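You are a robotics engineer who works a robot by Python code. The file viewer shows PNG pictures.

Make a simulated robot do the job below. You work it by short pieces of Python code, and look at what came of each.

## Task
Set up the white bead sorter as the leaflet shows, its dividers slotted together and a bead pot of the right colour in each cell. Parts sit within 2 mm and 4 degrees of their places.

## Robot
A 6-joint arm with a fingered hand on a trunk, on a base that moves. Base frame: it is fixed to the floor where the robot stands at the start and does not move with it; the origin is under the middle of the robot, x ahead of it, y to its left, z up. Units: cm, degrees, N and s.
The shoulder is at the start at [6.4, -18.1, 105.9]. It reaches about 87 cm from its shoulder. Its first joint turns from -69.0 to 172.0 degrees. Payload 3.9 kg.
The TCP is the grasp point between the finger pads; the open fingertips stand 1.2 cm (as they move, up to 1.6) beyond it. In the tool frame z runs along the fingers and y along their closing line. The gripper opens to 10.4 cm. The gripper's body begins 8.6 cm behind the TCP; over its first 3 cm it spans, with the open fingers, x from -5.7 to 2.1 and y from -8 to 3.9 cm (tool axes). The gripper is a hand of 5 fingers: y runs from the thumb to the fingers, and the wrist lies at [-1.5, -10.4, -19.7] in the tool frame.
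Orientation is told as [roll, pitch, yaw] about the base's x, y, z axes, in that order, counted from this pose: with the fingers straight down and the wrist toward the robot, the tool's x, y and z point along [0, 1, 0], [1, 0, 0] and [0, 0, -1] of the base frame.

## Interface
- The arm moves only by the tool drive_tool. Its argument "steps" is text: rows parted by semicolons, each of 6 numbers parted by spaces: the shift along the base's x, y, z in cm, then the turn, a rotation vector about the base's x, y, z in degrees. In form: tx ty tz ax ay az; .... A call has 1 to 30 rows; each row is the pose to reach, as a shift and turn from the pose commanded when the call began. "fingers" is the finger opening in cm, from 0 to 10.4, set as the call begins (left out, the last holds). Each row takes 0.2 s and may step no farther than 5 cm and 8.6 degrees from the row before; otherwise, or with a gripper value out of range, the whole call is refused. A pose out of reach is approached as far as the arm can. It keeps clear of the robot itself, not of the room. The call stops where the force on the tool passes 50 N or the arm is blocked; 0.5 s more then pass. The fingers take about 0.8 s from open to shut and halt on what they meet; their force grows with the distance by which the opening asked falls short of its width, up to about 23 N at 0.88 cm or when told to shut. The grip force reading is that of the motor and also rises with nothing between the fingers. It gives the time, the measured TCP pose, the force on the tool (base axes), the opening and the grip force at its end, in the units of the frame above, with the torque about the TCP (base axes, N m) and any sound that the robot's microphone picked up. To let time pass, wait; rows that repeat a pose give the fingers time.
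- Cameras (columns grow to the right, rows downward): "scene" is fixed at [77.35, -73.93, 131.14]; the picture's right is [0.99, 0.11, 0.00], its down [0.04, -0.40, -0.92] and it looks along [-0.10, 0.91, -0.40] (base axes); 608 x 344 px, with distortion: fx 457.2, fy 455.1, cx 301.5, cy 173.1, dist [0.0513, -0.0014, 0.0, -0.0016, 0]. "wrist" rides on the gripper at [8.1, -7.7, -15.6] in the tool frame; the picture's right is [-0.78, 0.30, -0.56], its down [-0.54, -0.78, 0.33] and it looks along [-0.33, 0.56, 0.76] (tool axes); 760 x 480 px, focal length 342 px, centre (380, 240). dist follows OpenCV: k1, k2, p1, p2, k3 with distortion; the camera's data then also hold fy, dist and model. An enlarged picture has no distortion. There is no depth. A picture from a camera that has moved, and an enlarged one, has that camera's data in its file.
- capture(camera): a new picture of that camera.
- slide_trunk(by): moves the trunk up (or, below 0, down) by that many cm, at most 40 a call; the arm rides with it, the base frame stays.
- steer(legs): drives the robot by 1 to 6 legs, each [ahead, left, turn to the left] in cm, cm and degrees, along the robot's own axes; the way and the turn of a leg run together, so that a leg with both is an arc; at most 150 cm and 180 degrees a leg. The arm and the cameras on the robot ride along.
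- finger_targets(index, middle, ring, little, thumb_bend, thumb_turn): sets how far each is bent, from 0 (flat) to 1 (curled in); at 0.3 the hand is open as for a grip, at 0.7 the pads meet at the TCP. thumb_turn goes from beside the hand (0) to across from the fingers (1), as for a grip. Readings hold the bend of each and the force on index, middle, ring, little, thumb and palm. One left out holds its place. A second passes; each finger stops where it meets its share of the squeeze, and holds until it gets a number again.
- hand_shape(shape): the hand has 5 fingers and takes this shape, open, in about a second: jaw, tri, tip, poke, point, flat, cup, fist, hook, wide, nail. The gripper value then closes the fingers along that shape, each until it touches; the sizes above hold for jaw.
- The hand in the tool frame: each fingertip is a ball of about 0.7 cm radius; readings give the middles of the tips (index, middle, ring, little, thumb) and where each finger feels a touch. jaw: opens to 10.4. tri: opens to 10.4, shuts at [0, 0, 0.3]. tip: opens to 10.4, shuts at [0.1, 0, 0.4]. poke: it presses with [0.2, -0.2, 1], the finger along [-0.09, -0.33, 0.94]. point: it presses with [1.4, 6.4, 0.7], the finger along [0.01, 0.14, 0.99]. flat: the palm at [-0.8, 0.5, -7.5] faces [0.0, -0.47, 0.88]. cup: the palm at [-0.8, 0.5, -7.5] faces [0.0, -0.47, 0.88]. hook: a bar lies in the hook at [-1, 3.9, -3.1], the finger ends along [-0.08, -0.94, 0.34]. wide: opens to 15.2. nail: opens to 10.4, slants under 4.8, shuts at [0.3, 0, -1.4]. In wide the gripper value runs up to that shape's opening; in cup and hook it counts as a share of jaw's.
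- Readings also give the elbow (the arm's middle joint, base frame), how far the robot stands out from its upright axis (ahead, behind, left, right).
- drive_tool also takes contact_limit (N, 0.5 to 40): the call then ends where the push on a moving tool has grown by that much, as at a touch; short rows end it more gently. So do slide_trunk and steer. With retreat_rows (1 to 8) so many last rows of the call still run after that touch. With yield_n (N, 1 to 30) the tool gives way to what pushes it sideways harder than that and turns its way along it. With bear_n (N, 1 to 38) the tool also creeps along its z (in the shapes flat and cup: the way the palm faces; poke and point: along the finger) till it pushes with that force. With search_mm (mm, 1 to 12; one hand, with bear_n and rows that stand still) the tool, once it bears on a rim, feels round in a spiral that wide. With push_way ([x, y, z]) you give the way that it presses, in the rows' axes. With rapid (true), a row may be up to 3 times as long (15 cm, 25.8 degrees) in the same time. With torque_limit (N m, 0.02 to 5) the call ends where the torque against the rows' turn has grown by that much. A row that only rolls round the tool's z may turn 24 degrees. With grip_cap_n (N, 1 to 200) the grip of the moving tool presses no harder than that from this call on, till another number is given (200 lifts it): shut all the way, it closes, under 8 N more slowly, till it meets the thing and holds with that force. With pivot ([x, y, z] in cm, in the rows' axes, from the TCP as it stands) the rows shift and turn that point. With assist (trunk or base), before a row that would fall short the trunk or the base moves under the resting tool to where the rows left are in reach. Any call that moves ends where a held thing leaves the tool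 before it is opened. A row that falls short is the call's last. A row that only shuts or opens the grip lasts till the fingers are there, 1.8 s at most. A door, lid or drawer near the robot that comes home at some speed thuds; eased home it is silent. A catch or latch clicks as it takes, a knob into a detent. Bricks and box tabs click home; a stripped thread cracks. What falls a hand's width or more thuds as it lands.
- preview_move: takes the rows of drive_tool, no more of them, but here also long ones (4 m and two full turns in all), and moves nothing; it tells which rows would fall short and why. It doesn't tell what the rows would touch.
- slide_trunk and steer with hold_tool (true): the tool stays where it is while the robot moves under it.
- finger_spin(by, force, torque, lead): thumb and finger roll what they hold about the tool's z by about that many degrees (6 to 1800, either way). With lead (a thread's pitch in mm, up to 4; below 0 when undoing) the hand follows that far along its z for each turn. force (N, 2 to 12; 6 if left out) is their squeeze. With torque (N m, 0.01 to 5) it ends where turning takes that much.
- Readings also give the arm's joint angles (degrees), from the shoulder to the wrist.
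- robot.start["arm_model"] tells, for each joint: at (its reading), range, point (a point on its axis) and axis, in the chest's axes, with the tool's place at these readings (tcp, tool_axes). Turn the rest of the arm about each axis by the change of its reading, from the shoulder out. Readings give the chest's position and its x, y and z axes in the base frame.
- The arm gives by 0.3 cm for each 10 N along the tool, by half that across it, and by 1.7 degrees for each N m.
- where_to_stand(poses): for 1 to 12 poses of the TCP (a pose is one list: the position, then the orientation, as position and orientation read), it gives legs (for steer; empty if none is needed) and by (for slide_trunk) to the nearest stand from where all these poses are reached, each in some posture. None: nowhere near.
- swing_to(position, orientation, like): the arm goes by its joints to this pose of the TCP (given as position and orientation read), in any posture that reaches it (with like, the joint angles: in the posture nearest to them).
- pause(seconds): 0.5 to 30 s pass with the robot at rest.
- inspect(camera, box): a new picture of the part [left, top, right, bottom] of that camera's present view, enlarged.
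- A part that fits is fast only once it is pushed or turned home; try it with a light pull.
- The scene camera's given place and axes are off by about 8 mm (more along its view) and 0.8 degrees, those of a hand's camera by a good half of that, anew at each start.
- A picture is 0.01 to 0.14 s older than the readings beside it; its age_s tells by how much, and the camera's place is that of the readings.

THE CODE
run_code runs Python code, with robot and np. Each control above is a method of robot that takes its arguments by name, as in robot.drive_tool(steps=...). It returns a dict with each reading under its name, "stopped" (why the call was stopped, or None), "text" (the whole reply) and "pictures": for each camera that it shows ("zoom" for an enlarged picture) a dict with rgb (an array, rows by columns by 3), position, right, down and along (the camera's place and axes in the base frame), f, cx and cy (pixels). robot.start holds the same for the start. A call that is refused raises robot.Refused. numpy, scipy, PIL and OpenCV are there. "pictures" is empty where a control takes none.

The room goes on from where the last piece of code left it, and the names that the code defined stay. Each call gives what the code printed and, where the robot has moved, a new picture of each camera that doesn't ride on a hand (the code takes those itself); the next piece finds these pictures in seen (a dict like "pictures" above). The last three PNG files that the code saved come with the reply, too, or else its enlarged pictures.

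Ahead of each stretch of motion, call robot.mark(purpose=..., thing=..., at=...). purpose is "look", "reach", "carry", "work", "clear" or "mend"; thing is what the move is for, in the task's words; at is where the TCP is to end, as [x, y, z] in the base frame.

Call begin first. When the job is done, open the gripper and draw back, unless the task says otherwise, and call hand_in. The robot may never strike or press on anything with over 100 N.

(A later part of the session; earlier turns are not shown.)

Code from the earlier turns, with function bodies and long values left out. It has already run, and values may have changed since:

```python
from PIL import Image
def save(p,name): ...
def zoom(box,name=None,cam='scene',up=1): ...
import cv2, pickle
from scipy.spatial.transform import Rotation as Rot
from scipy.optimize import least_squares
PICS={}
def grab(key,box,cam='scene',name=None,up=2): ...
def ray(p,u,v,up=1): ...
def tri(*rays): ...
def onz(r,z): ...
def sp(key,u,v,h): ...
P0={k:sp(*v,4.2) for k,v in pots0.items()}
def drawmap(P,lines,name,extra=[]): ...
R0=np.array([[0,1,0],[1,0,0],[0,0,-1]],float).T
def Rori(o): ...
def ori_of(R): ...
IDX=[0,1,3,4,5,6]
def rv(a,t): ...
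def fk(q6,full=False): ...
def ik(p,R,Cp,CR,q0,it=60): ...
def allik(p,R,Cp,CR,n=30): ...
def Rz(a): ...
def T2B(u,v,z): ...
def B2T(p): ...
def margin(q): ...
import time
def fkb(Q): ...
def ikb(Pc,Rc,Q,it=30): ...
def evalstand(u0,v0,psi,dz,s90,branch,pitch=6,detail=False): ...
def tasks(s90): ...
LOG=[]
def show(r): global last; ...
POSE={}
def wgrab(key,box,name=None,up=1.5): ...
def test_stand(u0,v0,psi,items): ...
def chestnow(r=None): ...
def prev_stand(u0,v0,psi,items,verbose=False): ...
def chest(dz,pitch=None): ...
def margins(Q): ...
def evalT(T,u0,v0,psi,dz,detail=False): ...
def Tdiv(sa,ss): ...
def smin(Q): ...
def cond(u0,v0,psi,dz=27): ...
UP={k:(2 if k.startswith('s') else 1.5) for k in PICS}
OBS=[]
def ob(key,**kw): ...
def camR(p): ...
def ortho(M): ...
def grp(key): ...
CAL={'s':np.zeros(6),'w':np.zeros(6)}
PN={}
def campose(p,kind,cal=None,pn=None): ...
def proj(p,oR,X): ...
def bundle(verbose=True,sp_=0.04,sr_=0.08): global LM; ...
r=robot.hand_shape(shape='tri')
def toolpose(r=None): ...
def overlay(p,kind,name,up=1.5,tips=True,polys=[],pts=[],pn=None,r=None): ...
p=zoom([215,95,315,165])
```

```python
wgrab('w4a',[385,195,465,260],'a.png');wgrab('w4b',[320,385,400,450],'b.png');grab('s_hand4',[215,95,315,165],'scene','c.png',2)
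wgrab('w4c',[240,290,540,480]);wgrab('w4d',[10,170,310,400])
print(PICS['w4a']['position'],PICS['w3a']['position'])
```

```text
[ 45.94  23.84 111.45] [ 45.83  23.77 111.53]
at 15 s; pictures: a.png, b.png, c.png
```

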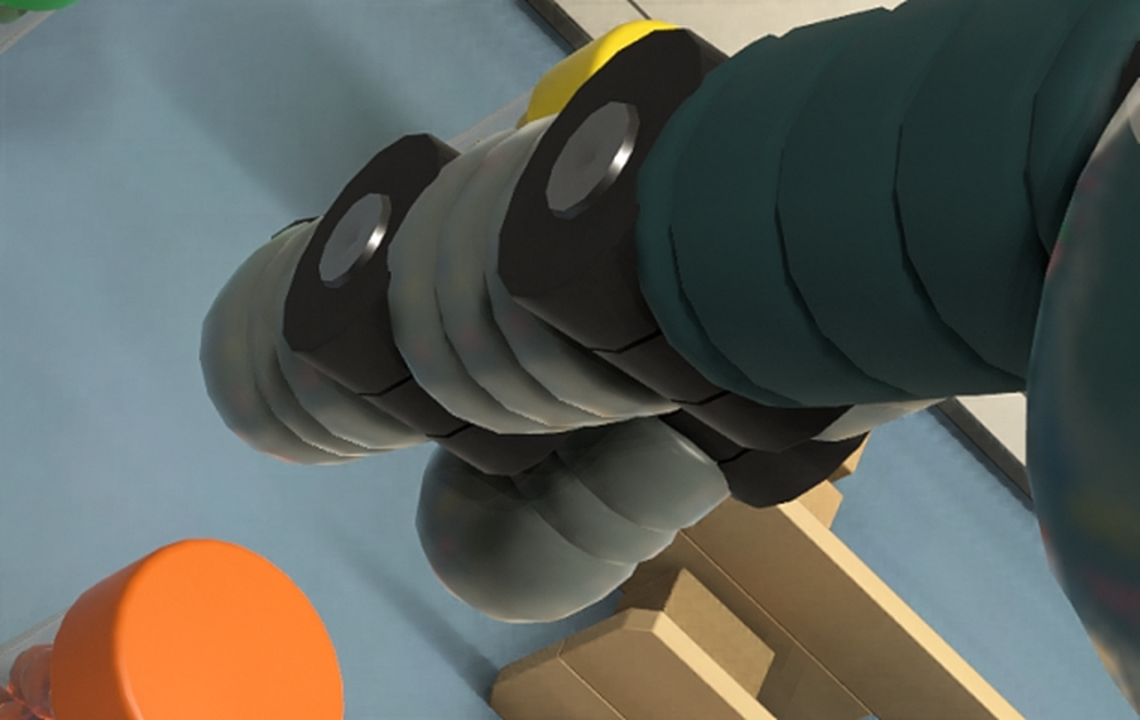

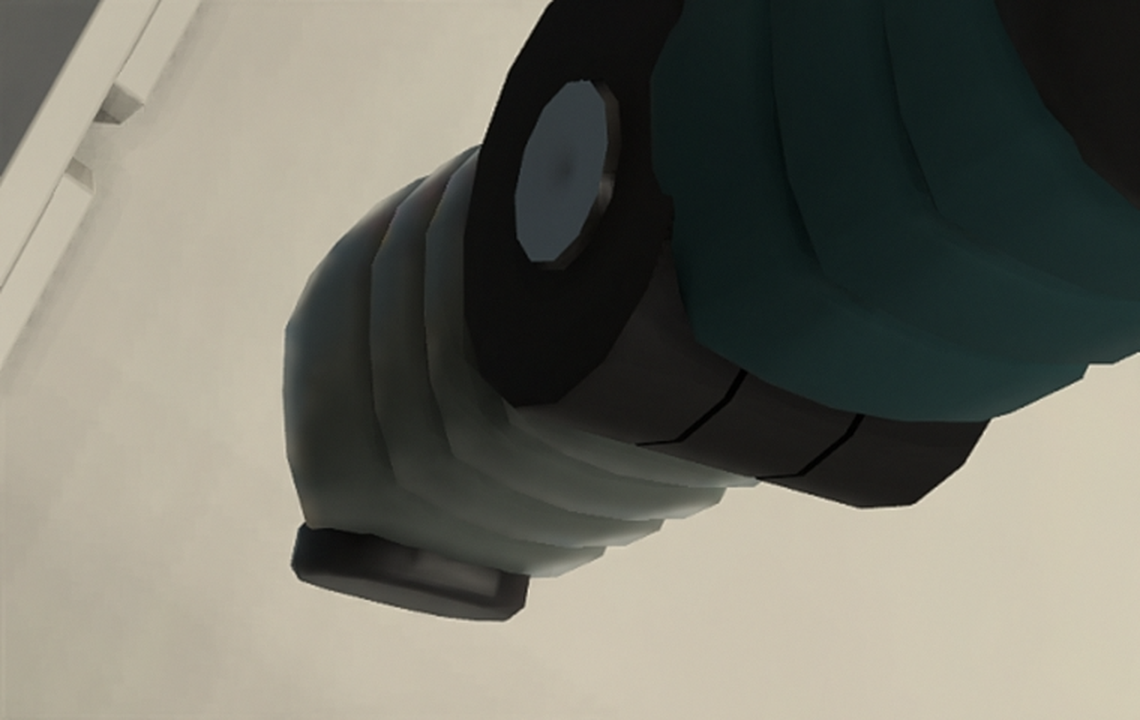

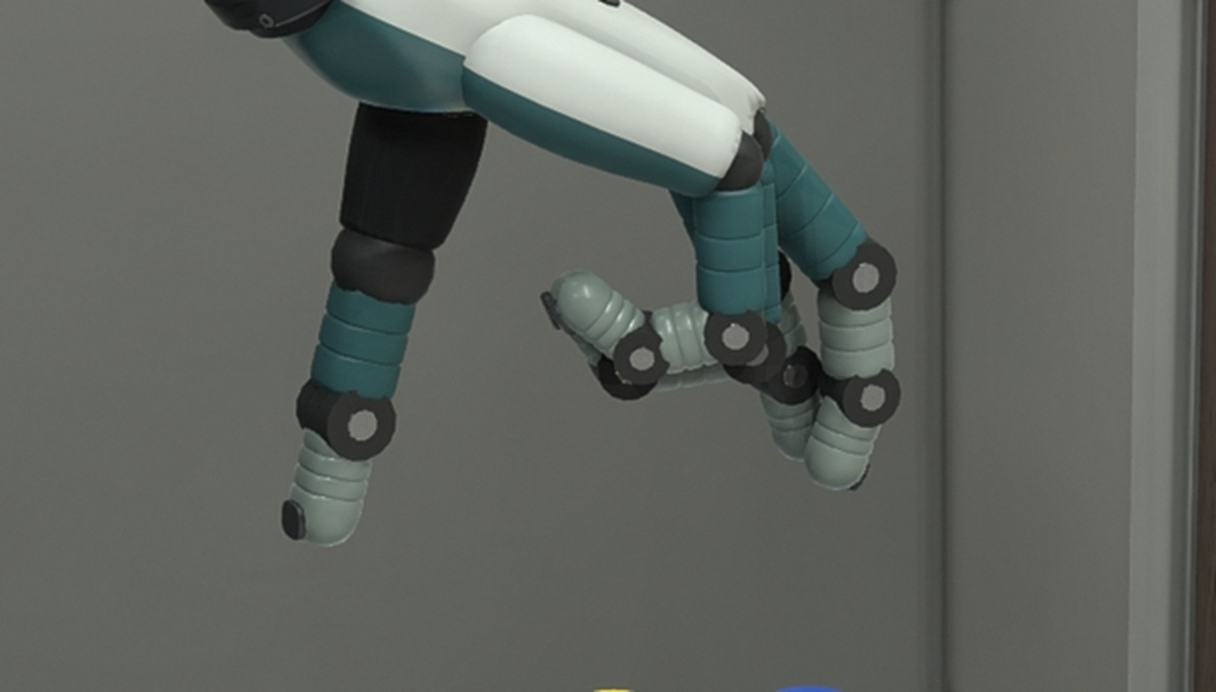

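```python
np.set_printoptions(precision=3)
MT=[];MR=[]
for k in ('w0a','w1a','w2a','w3a','w4a'):
    t=np.array(POSE[k][0]);R=Rori(POSE[k][1]);p=PICS[k]
    MT.append(R.T@(p['position']-t));MR.append(R.T@ortho(camR(p)))
    print(k,MT[-1],np.degrees(Rot.from_matrix(MR[0].T@MR[-1]).as_rotvec()))
print(MR[0].T, np.mean(MT,0))
for L in LOG:
    q=np.array(L['joint angles'])[IDX];a,Ra=fk(q);c=np.array(L['chest position']);cr=np.array(L['chest axes']).T
    print(c+cr@a-np.array(L['position']),ori_of(cr@Ra)-np.array(L['orientation']))
np.set_printoptions(precision=2)
```

```text
w0a [  8.027  -7.87  -15.566] [0. 0. 0.]
w1a [  8.187  -7.895 -15.618] [ 0.082 -0.031  0.178]
w2a [  8.074  -7.843 -15.596] [0.052 0.025 0.108]
w3a [  8.304  -7.883 -15.671] [ 0.055  0.074 -0.022]
w4a [  8.075  -7.925 -15.332] [0.138 0.045 0.092]
[[-0.775  0.298 -0.557]
 [-0.536 -0.777  0.33 ]
 [-0.334  0.555  0.762]] [  8.134  -7.883 -15.556]
[-0.082  0.301  0.3  ] [-0.184  0.025  0.038]
[-0.18   0.343  0.188] [-0.209 -0.083  0.015]
[-0.132  0.129  0.329] [-0.12  -0.065  0.037]
[-0.159 -0.051  0.351] [-0.168 -0.038  0.046]
[-0.168  0.259  0.179] [-0.136 -0.047  0.009]
at 15 s; pictures: none, as the robot has not moved
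```

```python
MTm=np.mean(MT,0);MRm=Rot.from_matrix(np.array(MR)).mean().as_matrix()
def tool_from_cam(oR,cw=None):
    cw=CAL['w'] if cw is None else cw
    Rm=MRm@Rot.from_rotvec(np.radians(cw[3:6])).as_matrix();tm=MTm+MRm@cw[:3]
    Rt=oR[1]@Rm.T;return oR[0]-Rt@tm,Rt
UP.update({k:1.5 for k in ('w4a','w4b','w4c','w4d')});UP['s_hand4']=2
FT=np.array(last['fingertips'])
TIPOBS=[('w4a','w4a',FT[0],(316,350),8),('w4a','w4a',FT[1],(530,508),6),('w4b','w4a',FT[4],(465,385),15),
        ('s_hand4','w4a',FT[4],(328,514),2),('s_hand4','w4a',FT[1],(836,460),2),('s_hand4','w4a',FT[0],(800,432),3),('s_hand4','w4a',FT[3],(581,298),3)]
# tie view 4 to view 3 by the same picked corners (the hand did not move)
def grp(key):
    if key[0]=='s': return 's'
    g=key.rstrip('abcdefgh');return 'w3' if g=='w4' else g
for k in ('w4a','w4b','w4c','w4d'):
    for a in ('position','right','down','along'): PICS[k][a]=PICS['w3a'][a]
def bundle(verbose=True,sp_=0.08,sr_=0.08):
    global LM
    ns=sorted({o[1] for o in OBS});gs=sorted({grp(o[0]) for o in OBS}-{'s'})
    X0=[tri(*[ray(PICS[o[0]],o[2],o[3]) for o in OBS if o[1]==n])[0] for n in ns]
    keys={o[0] for o in OBS}|{o[0] for o in TIPOBS}|{o[1] for o in TIPOBS}
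    def un(x): return x[:6],x[6:12],dict(zip(gs,x[12:12+6*len(gs)].reshape(-1,6))),dict(zip(ns,x[12+6*len(gs):].reshape(-1,3)))
    def f(x):
        cs,cw,pn,X=un(x);ps={k:campose(PICS[k],k[0],cs if k[0]=='s' else cw,pn.get(grp(k))) for k in keys}
        r=[(proj(PICS[k],ps[k],X[n])-[u,v])/0.7 for k,n,u,v in OBS]
        for k,kw,q,uv,sg in TIPOBS:
            t,R=tool_from_cam(ps[kw],cw);r.append(((proj(PICS[k],ps[k],t+R@q)+.5)*UP[k]-.5-uv)/sg)
        r+=[cs/[.8,.8,1.2,.8,.8,.8],cw/[.45,.45,.45,.45,.45,.45]]+[v/([sp_]*3+[sr_]*3) for v in pn.values()]
        z=[X[n][2] for n in ns if n in P0];r.append((np.array(z)-np.mean(z))/0.02)
        z=[X[n][2] for n in ('c00','c01','c10','c11')];r.append((np.array(z)-np.mean(z))/0.02)
        return np.concatenate(r)
    s=least_squares(f,np.r_[np.zeros(12+6*len(gs)),np.ravel(X0)],loss='soft_l1')
    cs,cw,pn,LM=un(s.x);CAL['s']=cs;CAL['w']=cw;PN.update(pn)
    sd=np.sqrt(np.diag(np.linalg.inv(s.jac.T@s.jac)))
    print('scene',cs,sd[:6]);print('wrist',cw,sd[6:12]);print(pn)
    r=s.fun[:2*len(OBS)].reshape(-1,2)*0.7;print('rms',np.sqrt((r**2).mean()),[(o[:2],e) for o,e in zip(OBS,r) if np.abs(e).max()>1.5])
    print('tips',s.fun[2*len(OBS):2*len(OBS)+2*len(TIPOBS)])
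    if verbose:
        for n in ns: print(n,B2T(LM[n]))
bundle()
```

```text
scene [-0.48  0.03  1.   -0.01 -0.51 -0.2 ] [0.19 0.16 0.18 0.08 0.12 0.1 ]
wrist [-0.42 -0.43 -0.77  0.42 -0.48 -0.79] [0.06 0.07 0.06 0.16 0.13 0.11]
{'w0': array([ 0.01, -0.01,  0.03,  0.01, -0.03, -0.01]), 'w1': array([-0.02, -0.03, -0.02, -0.11,  0.01,  0.03]), 'w2': array([-0.02,  0.03, -0.04,  0.  ,  0.02,  0.02]), 'w3': array([ 0.03,  0.01,  0.03,  0.09, -0.  , -0.01])}
rms 0.4311342837808811 [(('w0b', 'la0'), array([ 0.07, -1.91])), (('w1b', 'lf1'), array([-0.23,  1.85])), (('w2a', 'c00'), array([1.65, 0.51]))]
tips [ 0.5   0.97 -0.23 -0.22 -0.72 -0.97 -2.57 -0.33 -0.06  0.49  0.31  0.5   2.41 -9.02]
black [ 61.32 -31.55  85.12]
blue1 [68.14  8.08 85.11]
blue2 [ 75.61 -27.1   85.12]
blue3 [ 65.94 -31.46  85.11]
c00 [ 52.55 -26.39  84.17]
c00b [ 52.49 -26.41  81.03]
c01 [52.31 -5.   84.17]
c10 [ 65.95 -26.21  84.17]
c10b [ 65.94 -26.2   80.85]
c11 [65.69 -4.82 84.17]
green1 [78.34  1.25 85.11]
green2 [ 70.7  -40.35  85.11]
green3 [ 52.07 -31.5   85.11]
la0 [ 57.91 -34.86  83.68]
la1 [ 78.01 -35.63  83.64]
lbL [50.68  7.7  83.6 ]
lf0 [86.05  8.09 81.42]
lf1 [ 86.59 -33.91  81.3 ]
mat00 [ 50.39 -43.66  80.96]
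mat01 [49.86 12.3  80.83]
orange1 [72.05 -4.66 85.1 ]
orange2 [ 76.21 -31.17  85.11]
pink [60.74  2.15 85.11]
purple1 [57.13  9.84 85.11]
purple2 [ 84.8  -39.19  85.11]
red [80.68  5.57 85.11]
yellow1 [63.11  9.22 85.12]
yellow3 [ 91.93 -37.51  85.11]
at 15 s; pictures: none, as the robot has not moved
```

```python
C=np.array([LM[n] for n in ('c00','c10','c11','c01')]);TC=C.mean(0)
eu=(C[1]-C[0]+C[2]-C[3]);ev=(C[3]-C[0]+C[2]-C[1])
TA=np.degrees(np.arctan2(eu[1],eu[0])*0.3+(np.arctan2(ev[1],ev[0])-np.pi/2)*0.7);print(TC,TA,np.linalg.norm(eu)/2,np.linalg.norm(ev)/2)
def Y2B(a,b,z): return np.array([TC[0],TC[1],0])+Rz(TA)@np.array([a,b,z],float)
def B2Y(p): return (np.asarray(p,float)-[TC[0],TC[1],0])@Rz(TA)
def pose_of(key): return campose(PICS[key],key[0],pn=PN.get(grp(key)))
def rect(p,oR,a0,a1,b0,b1,z,s=50,grid=True):
    A,B=np.meshgrid(np.arange(a1,a0,-1/s),np.arange(b1,b0,-1/s),indexing='ij')
    X=np.stack([A,B,np.full_like(A,z)],-1)@Rz(TA).T+[TC[0],TC[1],0]
    uv=proj(p,oR,X).astype(np.float32)
    im=cv2.remap(np.asarray(p['rgb']).astype(np.uint8),uv[...,0],uv[...,1],cv2.INTER_CUBIC)
    if grid:
        for a in np.arange(np.ceil(a0),a1): y=int(round((a1-a)*s));cv2.line(im,(0,y),(10,y),(255,0,0));cv2.putText(im,'%g'%a,(12,y+4),0,0.35,(255,0,0))
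        for b in np.arange(np.ceil(b0),b1): x=int(round((b1-b)*s));cv2.line(im,(x,0),(x,10),(255,0,0));cv2.putText(im,'%g'%b,(x-6,22),0,0.35,(255,0,0))
    return im
ZR=TC[2]
Image.fromarray(rect(PICS['s_tray'],pose_of('s_tray'),-8,8,-12,12,ZR)).save('a.png')
Image.fromarray(rect(PICS['w3a'],pose_of('w3a'),-8,8,-12,12,ZR)).save('b.png')
Image.fromarray(rect(PICS['w0a'],pose_of('w0a'),-8,8,-12,0,ZR)).save('c.png')
```

```text
[60.64  7.89 84.17] 22.900446414159276 13.392385827544976 21.39403293855173
at 15 s; pictures: a.png, b.png, c.png
```

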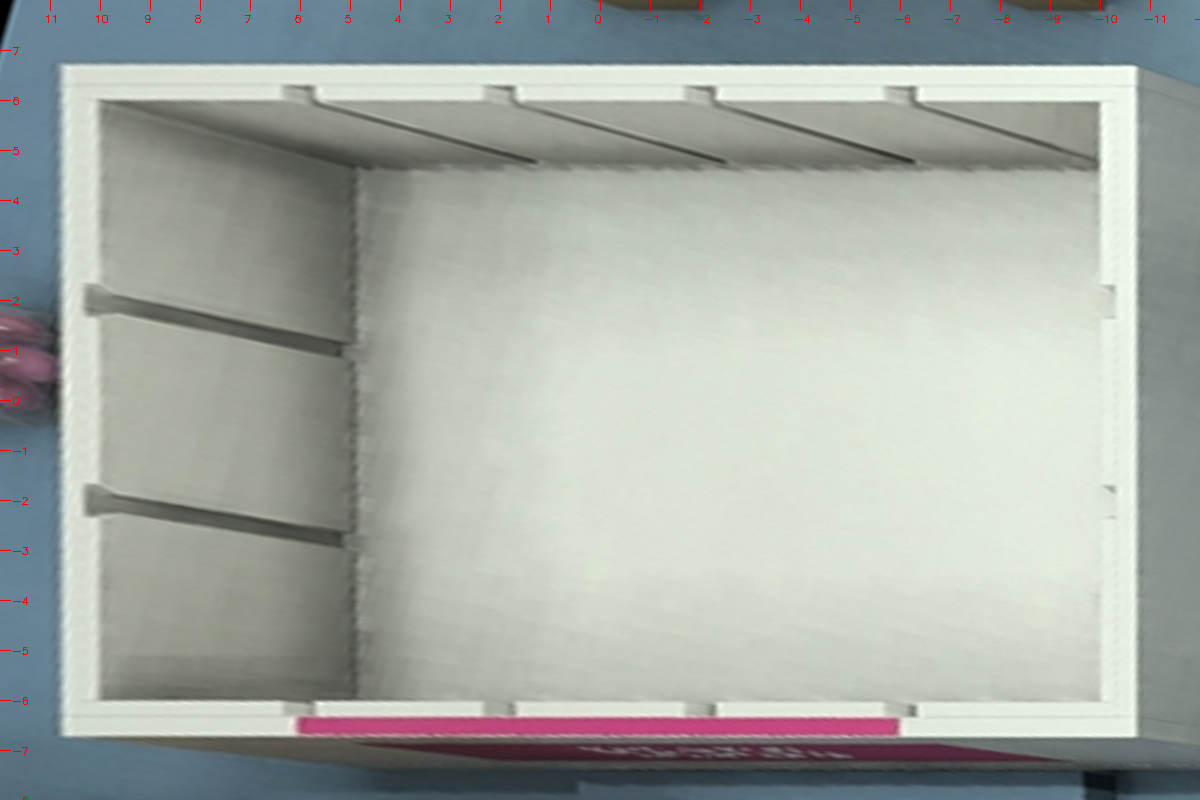

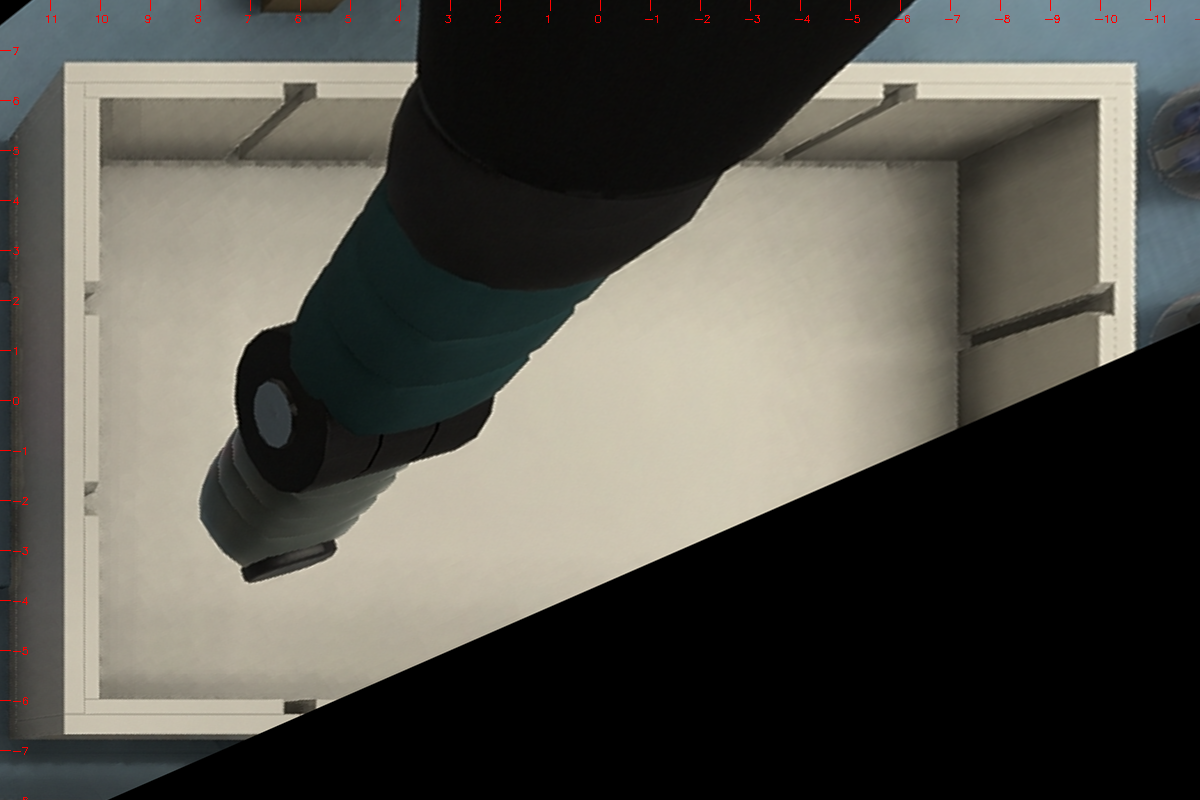

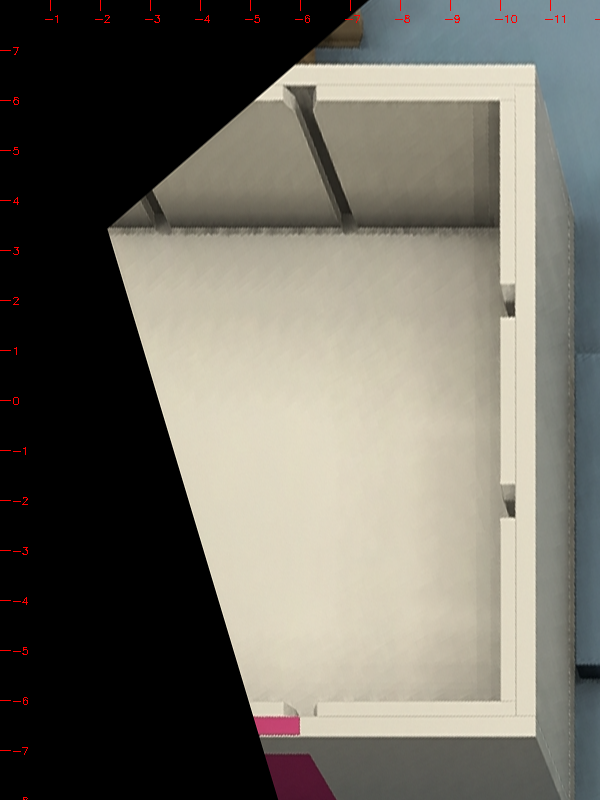

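```python
def rectp(p,oR,O,ex,ez,x0,x1,z0,z1,s=50):
    Z,X=np.meshgrid(np.arange(z1,z0,-1/s),np.arange(x0,x1,1/s),indexing='ij')
    P=np.array(O)+X[...,None]*ex+Z[...,None]*ez
    uv=proj(p,oR,P).astype(np.float32)
    im=cv2.remap(np.asarray(p['rgb']).astype(np.uint8),uv[...,0],uv[...,1],cv2.INTER_CUBIC)
    for a in np.arange(np.ceil(z0),z1): y=int(round((z1-a)*s));cv2.line(im,(0,y),(10,y),(255,0,0));cv2.putText(im,'%g'%a,(12,y+4),0,0.35,(255,0,0))
    for b in np.arange(np.ceil(x0),x1): x=int(round((b-x0)*s));cv2.line(im,(x,0),(x,10),(255,0,0));cv2.putText(im,'%g'%b,(x-6,22),0,0.35,(255,0,0))
    return im
ZM=80.87
ex=LM['la1']-LM['la0'];ex[2]=0;ex/=np.linalg.norm(ex);ez=np.array([0,0,1.]);ey=np.cross(ez,ex)
O=(LM['la1']+LM['la0'])/2-0.15*ey;O[2]=ZM
a=rectp(PICS['s_near'],pose_of('s_near'),O,ex,ez,-11,11,-1,4,55)
def cray(key,u,v):
    p=PICS[key];o,R=pose_of(key);u=(u+.5)/UP[key]-.5;v=(v+.5)/UP[key]-.5
    d=R@np.array([(u-p['cx'])/p['f'],(v-p['cy'])/p['f'],1]);return o,d/np.linalg.norm(d)
SD=[[onz(cray('s_rack',*a_),ZM+2.8),onz(cray('s_rack',*b_),ZM+2.8)] for a_,b_ in [((299,355),(432,561)),((386,344),(529,546)),((558,320),(718,517)),((643,309),(811,503))]]
for s in SD: print(B2Y(s[0]),B2Y(s[1]))
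ex=SD[2][1]-SD[2][0];ex/=np.linalg.norm(ex);ey=np.cross(ez,ex);O=(SD[2][1]+SD[2][0])/2-0.15*ey;O[2]=ZM
b=rectp(PICS['w1b'],pose_of('w1b'),O,ex,ez,-11,11,-1,4,55)
Image.fromarray(np.vstack([a,b])).save('a.png')
print('LB',B2Y(LM['lbL']),B2Y(onz(cray('s_tray',203,250),ZM+2.8)),'LA',B2Y(LM['la0']),B2Y(LM['la1']))
for k in P0: print(k,B2Y(LM[k]))
```

```text
[10.57  6.02 83.67] [10.45 -6.15 83.67]
[13.23  5.98 83.67] [13.16 -6.13 83.67]
[18.66  6.04 83.67] [18.55 -6.11 83.67]
[21.37  6.01 83.67] [21.26 -6.11 83.67]
LB [-8.16 23.41 83.6 ] [-8.23  3.14 83.67] LA [ -1.45 -19.24  83.68] [ 18.64 -20.25  83.64]
purple1 [-1.68 25.47 85.11]
yellow1 [ 4.28 24.77 85.12]
blue1 [ 9.3  23.58 85.11]
pink [ 1.83 17.73 85.11]
red [21.81 20.91 85.11]
green1 [19.42 16.62 85.11]
orange1 [13.06 10.78 85.1 ]
Traceback (most recent call last):
  File "code32", line 22, in <module>
    for k in P0: print(k,B2Y(LM[k]))
                             ~~^^^
KeyError: 'yellow2'
at 15 s; pictures: a.png
```

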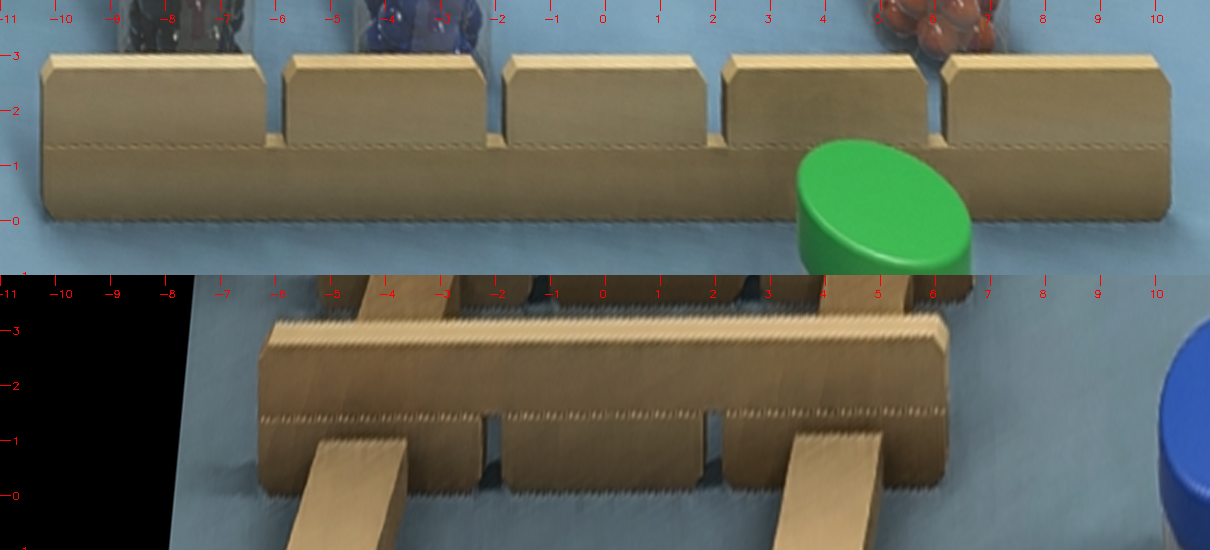

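```python
from scipy.ndimage import map_coordinates, gaussian_filter, gaussian_filter1d
def prep(p):
    if 'F' not in p:
        im=np.asarray(p['rgb']).astype(np.float32);p['im']=gaussian_filter(im,(0.6,0.6,0));g=p['im']
        p['F']={'lum':np.log(g[...,0]*0.6+g[...,1]*0.4+10),'wood':np.clip((g[...,0]-g[...,2])/(g.sum(2)+15),0.03,0.2)*5}
    return p
def tiles(cam,X,z=3,oR=None,pad=12,full=None):
    """enlarged pictures that cover the points X"""
    p0=full or robot.capture(camera=cam)['pictures'][cam];H,W=p0['rgb'].shape[:2];k=cam[0]
    oR=oR or campose(p0,k);X=np.asarray(X);X=X[((X-oR[0])@oR[1])[:,2]>3];uv=proj(p0,oR,X)
    uv=uv[(uv[:,0]>0)&(uv[:,0]<W)&(uv[:,1]>0)&(uv[:,1]<H)];out=[];w,h=W/z,H/z
    while len(uv) and len(out)<10:
        i=uv[:,0].argmin();l=np.clip(uv[i,0]-pad,0,W-w);best=None
        for t in np.clip(np.linspace(uv[i,1]-h+pad,uv[i,1]-pad,9),0,H-h):
            m=(uv[:,0]<=l+w-(pad if l+w<W-1 else 0))&(uv[:,1]>=t+(pad-.1 if t>0 else 0))&(uv[:,1]<=t+h-(pad-.1 if t+h<H-1 else 0));m[i]=True
            if best is None or m.sum()>best[1].sum(): best=(t,m)
        t,m=best
        if m.all():
            l=np.clip((uv[:,0].min()+uv[:,0].max()-w)/2,0,W-w);t=np.clip((uv[:,1].min()+uv[:,1].max()-h)/2,0,H-h)
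        out.append(prep(robot.inspect(camera=cam,box=[int(l),int(t),int(l)+int(w),int(t)+int(h)])['pictures']['zoom']));uv=uv[~m]
    return p0,out
def seg(A,B,out,step=0.4,m=0.15):
    A=np.array(A,float);B=np.array(B,float);L=np.linalg.norm(B-A);n=max(1,int((L-2*m)/step)+1);d=(B-A)/L
    return [(A+d*s,d,np.array(out,float)) for s in (np.linspace(m,L-m,n) if n>1 else [L/2])]
def tray_edges():
    E=[]
    for s in (1,-1):
        E+=seg((-6.7,s*10.7,0),(6.7,s*10.7,0),(0,s,0))
        E+=seg((6.7,-10.7,0),(6.7,10.7,0),(1,0,0)) if s==1 else seg((-6.7,-10.7,0),(-6.7,-6,0),(-1,0,0))+seg((-6.7,6,0),(-6.7,10.7,0),(-1,0,0))
        for a in (-4,0,4): E+=seg((a-1.65,s*10,0),(a+1.65,s*10,0),(0,-s,0))
        for b in (-8,-4,0,4,8): E+=seg((s*6,b-1.65,0),(s*6,b+1.65,0),(-s,0,0))
    return [np.array(x) for x in zip(*E)]
TE=tray_edges()
def measure(p,oR,X,D,O,feat,win,thr):
    """for edge points X with tangents D and outward sides O: found image points and normals; the feature falls outward"""
    H,W=p['rgb'].shape[:2];dep=((X-oR[0])@oR[1])[:,2];uv=proj(p,oR,X);t=proj(p,oR,X+D*0.01)-uv;t/=np.linalg.norm(t,axis=1)[:,None]+1e-12
    n=np.c_[-t[:,1],t[:,0]];n*=np.sign(((proj(p,oR,X+O*0.01)-uv)*n).sum(1))[:,None]
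    sc=p['f']/np.maximum(dep,1);w=np.maximum(win*sc,2.5);wm=int(np.ceil(np.median(w)))
    ok=(dep>3)&(uv[:,0]>wm+3)&(uv[:,0]<W-wm-4)&(uv[:,1]>wm+3)&(uv[:,1]<H-wm-4);idx=np.where(ok)[0]
    if not len(idx): return idx,uv[idx],n[idx],sc[idx]
    s=np.arange(-wm-2,wm+2.01,0.5);F=p['F'][feat] if isinstance(feat,str) else feat
    pr=0
    for k in (-2,0,2):
        q=uv[idx,None]+n[idx,None]*s[None,:,None]+t[idx,None]*k;pr=pr+map_coordinates(F,[q[...,1],q[...,0]],order=1,mode='nearest')/3
    g=-gaussian_filter1d(pr,1.6,axis=1,order=1)*2;gw=g*np.exp(-0.5*(s/wm)**2);j=gw[:,3:-3].argmax(1)+3;ar=np.arange(len(idx))
    a,b,c=g[ar,j-1],g[ar,j],g[ar,j+1];off=s[j]+0.5*np.clip((a-c)/(2*(a-2*b+c)-1e-9),-1,1);good=(b>thr)&(j>3)&(j<len(s)-4)
    return idx[good],(uv[idx]+n[idx]*off[:,None])[good],n[idx][good],sc[idx][good]
def fit_edges(model,x0,prior,wins=(0.3,0.15,0.07,0.04),sig=0.012):
    """model(x, x_at_sampling) -> list of (pic,oR,X,D,O,feat,thr)"""
    x=np.array(x0,float)
    for win in wins:
        xs=x.copy();M=[measure(p,oR,X,D,O,ft,win,th) for p,oR,X,D,O,ft,th in model(x,xs)]
        def res(x):
            return np.concatenate([((proj(p,oR,X[m[0]])-m[1])*m[2]).sum(1)/np.maximum(m[3]*sig,0.4) for (p,oR,X,*_),m in zip(model(x,xs),M)])
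        for it in range(6):
            r=res(x);J=np.array([(res(x+np.eye(len(x))[i]*1e-3)-r)/1e-3 for i in range(len(x))]).T
            k=max(1.5,win/sig/(2+it));w=1/(1+(r/k)**2)**2*0.3
            A=J.T@(J*w[:,None])+np.diag(1/np.array(prior)**2);x=x-np.linalg.solve(A,J.T@(w*r)+(x-x0)/np.array(prior)**2)
    r=res(x);return x,dict(n=len(r),inl=int((np.abs(r)<2).sum()),sd=np.sqrt(np.diag(np.linalg.inv(A))).round(3))
def trayX(dx=(0,0,0)):
    R=Rz(TA+dx[2]);return TE[0]@R.T+TC+[dx[0],dx[1],0],TE[1]@R.T,TE[2]@R.T
def fit_wcam(ts,prior=(.12,.12,.12,.1,.1,.1)):
    X,D,O=trayX()
    return fit_edges(lambda x,xs:[(p,campose(p,'w',pn=x),X,D,O,'lum',0.02) for p in ts],np.zeros(6),prior)
def fit_tray(ts):
    return fit_edges(lambda x,xs:[(p,campose(p,'s'),*trayX(x),'lum',0.015) for p in ts],np.zeros(3),(.3,.3,1))
t=time.time();s0_,st=tiles('scene',trayX()[0],6,pad=4);print(len(st),fit_tray(st),time.time()-t)
for k in ('w0a','w1a','w2a','w3a'): print(k,fit_wcam([prep(PICS[k])]),PN[grp(k)])
def profile(kind):
    H=2.75
    if kind=='L':
        P=[(-10.25,.3),(-10.05,0),(10.05,0),(10.25,.3),(10.25,H-.3),(10.05,H)]
        for c in (6,2,-2,-6): P+=[(c+.32,H),(c+.17,H-.3),(c+.17,1.35),(c-.17,1.35),(c-.17,H-.3),(c-.32,H)]
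        return np.array(P+[(-10.05,H),(-10.25,H-.3)])
    P=[(-6.25,.3),(-6.05,0)]
    for c in (-2,2): P+=[(c-.32,0),(c-.17,.3),(c-.17,1.4),(c+.17,1.4),(c+.17,.3),(c+.32,0)]
    return np.array(P+[(6.05,0),(6.25,.3),(6.25,H-.3),(6.05,H),(-6.05,H),(-6.25,H-.3)])
def div_sil(kind,cam):
    """silhouette samples in the divider's frame (x along, y across, z up from its foot) for a camera at cam"""
    P=profile(kind);E=[];N=len(P);nr=[]
    for i in range(N): d=P[(i+1)%N]-P[i];nr.append(np.array([d[1],0,-d[0]])/np.linalg.norm(d))
    fr=[nr[i]@(cam-[P[i][0],0,P[i][1]])>0 for i in range(N)]
    for i in range(N):
        A,B=P[i],P[(i+1)%N];inner=abs(A[0])<P[:,0].max()-1 and abs(A[1]-B[1])>0.1 or (abs(A[1]-1.38)<.1 and abs(B[1]-1.38)<.1)
        for s in (1,-1):
            fs=s*cam[1]>0.15
            if fs!=fr[i] and not inner: E+=seg((A[0],s*.15,A[1]),(B[0],s*.15,B[1]),nr[i] if fs else (0,s,0),0.3,0.1)
        if fr[i]!=fr[i-1] and abs(A[0])>P[:,0].max()-1: E+=seg((A[0],-.15,A[1]),(A[0],.15,A[1]),nr[i] if not fr[i] else nr[i-1],0.1,0.09)
    return [np.array(x) for x in zip(*E)]
def dpose(t0,R0_,x): return t0+R0_@x[:3],R0_@Rot.from_rotvec(np.radians(x[3:6])).as_matrix()
def fit_div(kind,t0,R0_,views,prior,wins=(0.3,0.15,0.07,0.04)):
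    cache={}
    def model(x,xs):
        key=xs.tobytes()
        if key not in cache:
            t,R=dpose(t0,R0_,xs);cache[key]=[div_sil(kind,R.T@(oR[0]-t)) for p,oR in views]
        t,R=dpose(t0,R0_,x)
        return [(p,oR,X@R.T+t,D@R.T,O@R.T,'wood',0.03) for (p,oR),(X,D,O) in zip(views,cache[key])]
    x,info=fit_edges(model,np.zeros(6),prior,wins);return (*dpose(t0,R0_,x),info)
def div_polys(kind,t,R):
    P=profile(kind);P=np.vstack([P,P[:1]]);return [np.c_[P[:,0],np.full(len(P),s*.15),P[:,1]]@R.T+t for s in (1,-1)]
def eulY(R): return Rot.from_matrix(Rz(-TA)@R).as_euler('xyz',degrees=True)
t0=Y2B(-8.2,13.3,ZM);R_=Rz(TA+90)
w0_,wt=tiles('wrist',np.vstack(div_polys('L',t0,R_)),3)
_,wt2=tiles('wrist',trayX()[0],3,full=w0_);pn,info=fit_wcam(wt2);print(pn,info)
_,st2=tiles('scene',np.vstack(div_polys('L',t0,R_)),6,pad=4)
views=[(p,campose(p,'w',pn=pn)) for p in wt]+[(p,campose(p,'s')) for p in st2]
tLB,RLB,info=fit_div('L',t0,R_,views,(.3,.3,.1,.01,.01,1));print(B2Y(tLB),eulY(RLB),info)
overlay(wt[0],'w','a.png',tips=False,polys=div_polys('L',tLB,RLB),pn=pn);overlay(st2[0],'s','b.png',2,tips=False,polys=div_polys('L',tLB,RLB))
t,R=tool_from_cam(campose(w0_,'w',pn=pn));print('tool',t,ori_of(R))
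```

```text
3 (array([ 0.02, -0.03, -0.04]), {'n': 528, 'inl': 422, 'sd': array([0.  , 0.  , 0.02])}) 2.735156536102295
w0a (array([ 0.07,  0.06, -0.03, -0.  ,  0.03, -0.06]), {'n': 97, 'inl': 97, 'sd': array([0.03, 0.04, 0.08, 0.08, 0.08, 0.04])}) [ 0.01 -0.01  0.03  0.01 -0.03 -0.01]
w1a (array([ 0.09,  0.03, -0.17, -0.1 ,  0.07, -0.02]), {'n': 148, 'inl': 148, 'sd': array([0.07, 0.07, 0.09, 0.06, 0.07, 0.04])}) [-0.02 -0.03 -0.02 -0.11  0.01  0.03]
w2a (array([-0.05,  0.05, -0.04, -0.01,  0.02,  0.03]), {'n': 36, 'inl': 36, 'sd': array([0.09, 0.06, 0.09, 0.09, 0.1 , 0.08])}) [-0.02  0.03 -0.04  0.    0.02  0.02]
w3a (array([ 0.04, -0.03, -0.06, -0.02,  0.01,  0.  ]), {'n': 154, 'inl': 153, 'sd': array([0.01, 0.01, 0.02, 0.05, 0.08, 0.03])}) [ 0.03  0.01  0.03  0.09 -0.   -0.01]
[-0.06  0.13  0.01 -0.09 -0.    0.01] {'n': 210, 'inl': 207, 'sd': array([0.01, 0.01, 0.02, 0.04, 0.07, 0.02])}
[-8.22 13.24 81.05] [-0.   -0.   89.97] {'n': 340, 'inl': 219, 'sd': array([0.02, 0.  , 0.01, 0.01, 0.01, 0.02])}
tool [56.8  21.07 95.89] [ 0.04  0.07 30.93]
at 15 s; pictures: a.png, b.png
```

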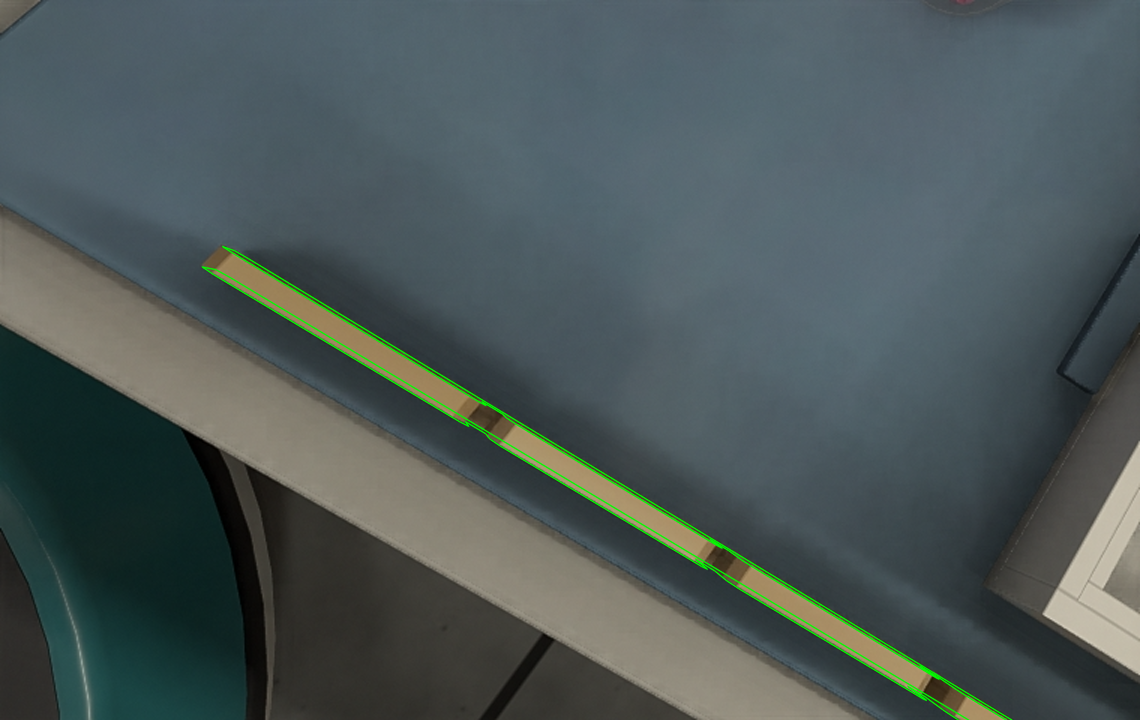

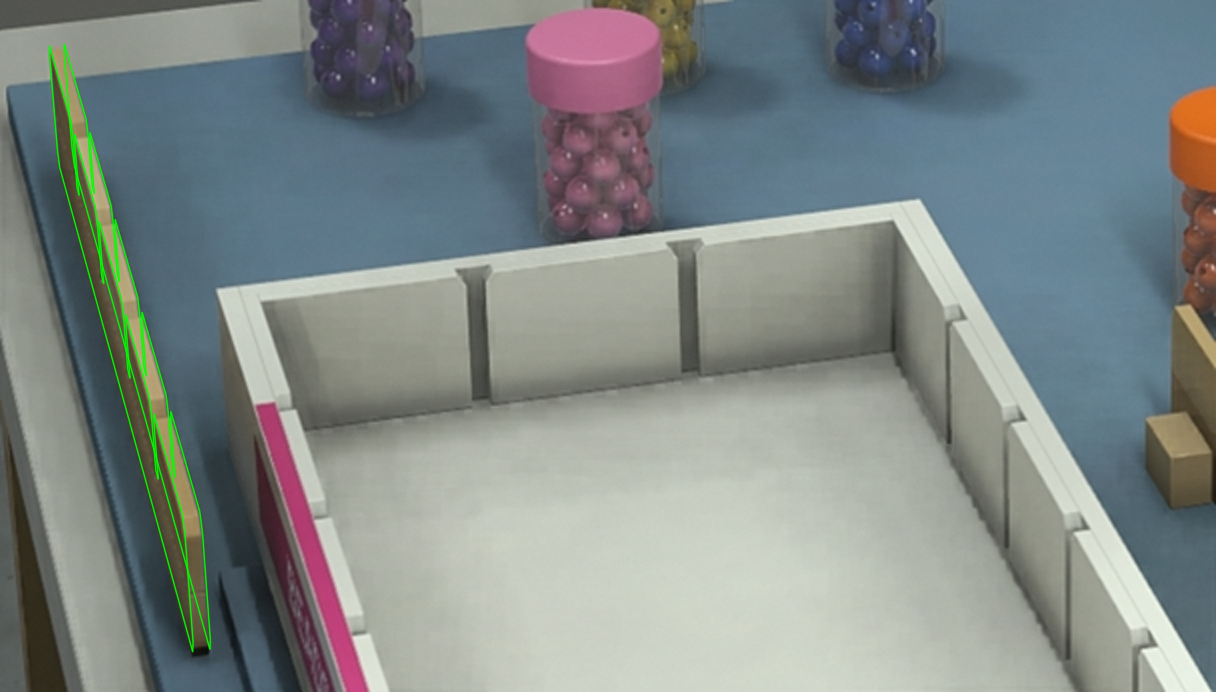

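```python
EST=[t.copy(),R.copy()]
def RY(yaw,rx=0,ry=0): return Rz(TA)@Rot.from_euler('xyz',[rx,ry,0],degrees=True).as_matrix()@Rz(yaw)@R0
def yawY(R): return Rot.from_matrix(Rz(-TA)@R@R0.T).as_euler('zyx',degrees=True)[[0,2,1]]
def est(): return 'EST '+str(B2Y(EST[0]))+' yaw,rx,ry '+str(yawY(EST[1]))
def path(W,v=3.6,w=7.5,rad=2.0,acc=1.2,vend=None,start=None):
    """rows through the waypoints (p,R) with rounded corners and eased ends"""
    p0,R0_=start or EST;N=[np.r_[0,0,0,0,0,0.]]
    for p,R in W:
        r=np.degrees(Rot.from_matrix(R@R0_.T).as_rotvec());N.append(np.r_[np.array(p)-p0,r])
    Dn=[N[0]]
    for i in range(1,len(N)-1):
        l1=np.linalg.norm((N[i]-N[i-1])[:3]);l2=np.linalg.norm((N[i+1]-N[i])[:3])
        A=N[i]+(N[i-1]-N[i])*min(.5,rad/max(l1,1e-6));B=N[i]+(N[i+1]-N[i])*min(.5,rad/max(l2,1e-6))
        Dn+=[(1-s)**2*A+2*s*(1-s)*N[i]+s*s*B for s in np.linspace(0,1,9)]
    Dn=np.array(Dn+[N[-1]]);d=np.diff(Dn,axis=0)
    S=np.r_[0,np.cumsum(np.maximum(np.linalg.norm(d[:,:3],axis=1),np.linalg.norm(d[:,3:],axis=1)*v/w)+1e-9)];L=S[-1]
    for n in range(1,31):
        k=np.arange(n);st=np.minimum(v,np.minimum(acc*(k+1),(vend or acc*.6)+acc*(n-1-k)))
        if st.sum()>=L: break
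    s=np.cumsum(st)*L/st.sum()
    return np.array([np.interp(s,S,Dn[:,i]) for i in range(6)]).T
def rowtxt(rows): return ';'.join(' '.join('%.3f'%x for x in r) for r in rows)
def go(W,hold=0,v=3.6,w=7.5,rad=2.0,acc=1.2,vend=None,check=True,**kw):
    rows=path(W,v,w,rad,acc,vend);rows=np.vstack([rows]+[rows[-1:]]*hold)
    if check:
        tx=robot.preview_move(steps=rowtxt(rows))['text']
        if not tx.startswith('every'): raise RuntimeError(tx)
    r=robot.drive_tool(steps=rowtxt(rows),**kw);show(r)
    if r['stopped']: EST[:]=toolpose(r);print(r['text'])
    else: EST[:]=[np.array(W[-1][0],float),W[-1][1].copy()]
    return r
def mark(purpose,thing,p): robot.mark(purpose=purpose,thing=thing,at=[round(float(x),1) for x in p])
def locate(z=2.5,upd=True):
    global W0,WT,WPN
    W0,WT=tiles('wrist',trayX()[0],z);WPN,info=fit_wcam(WT)
    t,R=tool_from_cam(campose(W0,'w',pn=WPN))
    print('locate',WPN,info,'| diff to EST',(t-EST[0])@Rz(TA),np.degrees(Rot.from_matrix(R@EST[1].T).as_rotvec())@Rz(TA))
    if upd: EST[:]=[t,R]
    print(est());return t,R
print(est())
gLB=Y2B(-8.22,13.27,83.3)
mark('reach','long divider',gLB)
r=go([(gLB+[0,0,6],RY(0)),(gLB+[0,0,3],RY(0))],fingers=1.8)
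print(r['fingertips']);locate()
p=zoom([290,220,490,380],cam='wrist');overlay(p,'w','a.png',polys=div_polys('L',tLB,RLB),pn=WPN)
p=zoom([180,140,280,215]);overlay(p,'s','b.png',2)
```

```text
EST [ 1.59 13.63 95.89] yaw,rx,ry [8.03 0.03 0.08]
stopped: None | t 17.0 pos [48.07, 16.89, 86.53] ori [0.1, 0.0, 23.1] T [50.89 -2.52 86.53] yawT 0.9
  F [0.1, -0.2, -0.4] tq [0.01, 0.02, 0.0] w 1.66 gf 0.0 ff [0.1, 0.1, 0.1, 0.1, 0.1, 0.0] q [-28.1, 5.5, 0.0, 126.9, -2.8, -62.4, 12.6]
  extra {"joints allow a turn about the tool's z of": [10.0, -120.0]}
[[0.89, 1.64, 0.41], [-0.77, 1.61, 0.44], [-2.47, -0.73, -5.54], [-3.68, -0.84, -6.14], [0.0, -1.69, 0.28]]
locate [-0.07 -0.   -0.06  0.01  0.04  0.03] {'n': 70, 'inl': 57, 'sd': array([0.02, 0.02, 0.04, 0.06, 0.08, 0.06])} | diff to EST [ 0.09 -0.06  0.02] [ 0.15 -0.05  0.01]
EST [-8.13 13.21 86.32] yaw,rx,ry [ 0.01  0.15 -0.05]
at 17 s; pictures: scene, a.png, b.png
```

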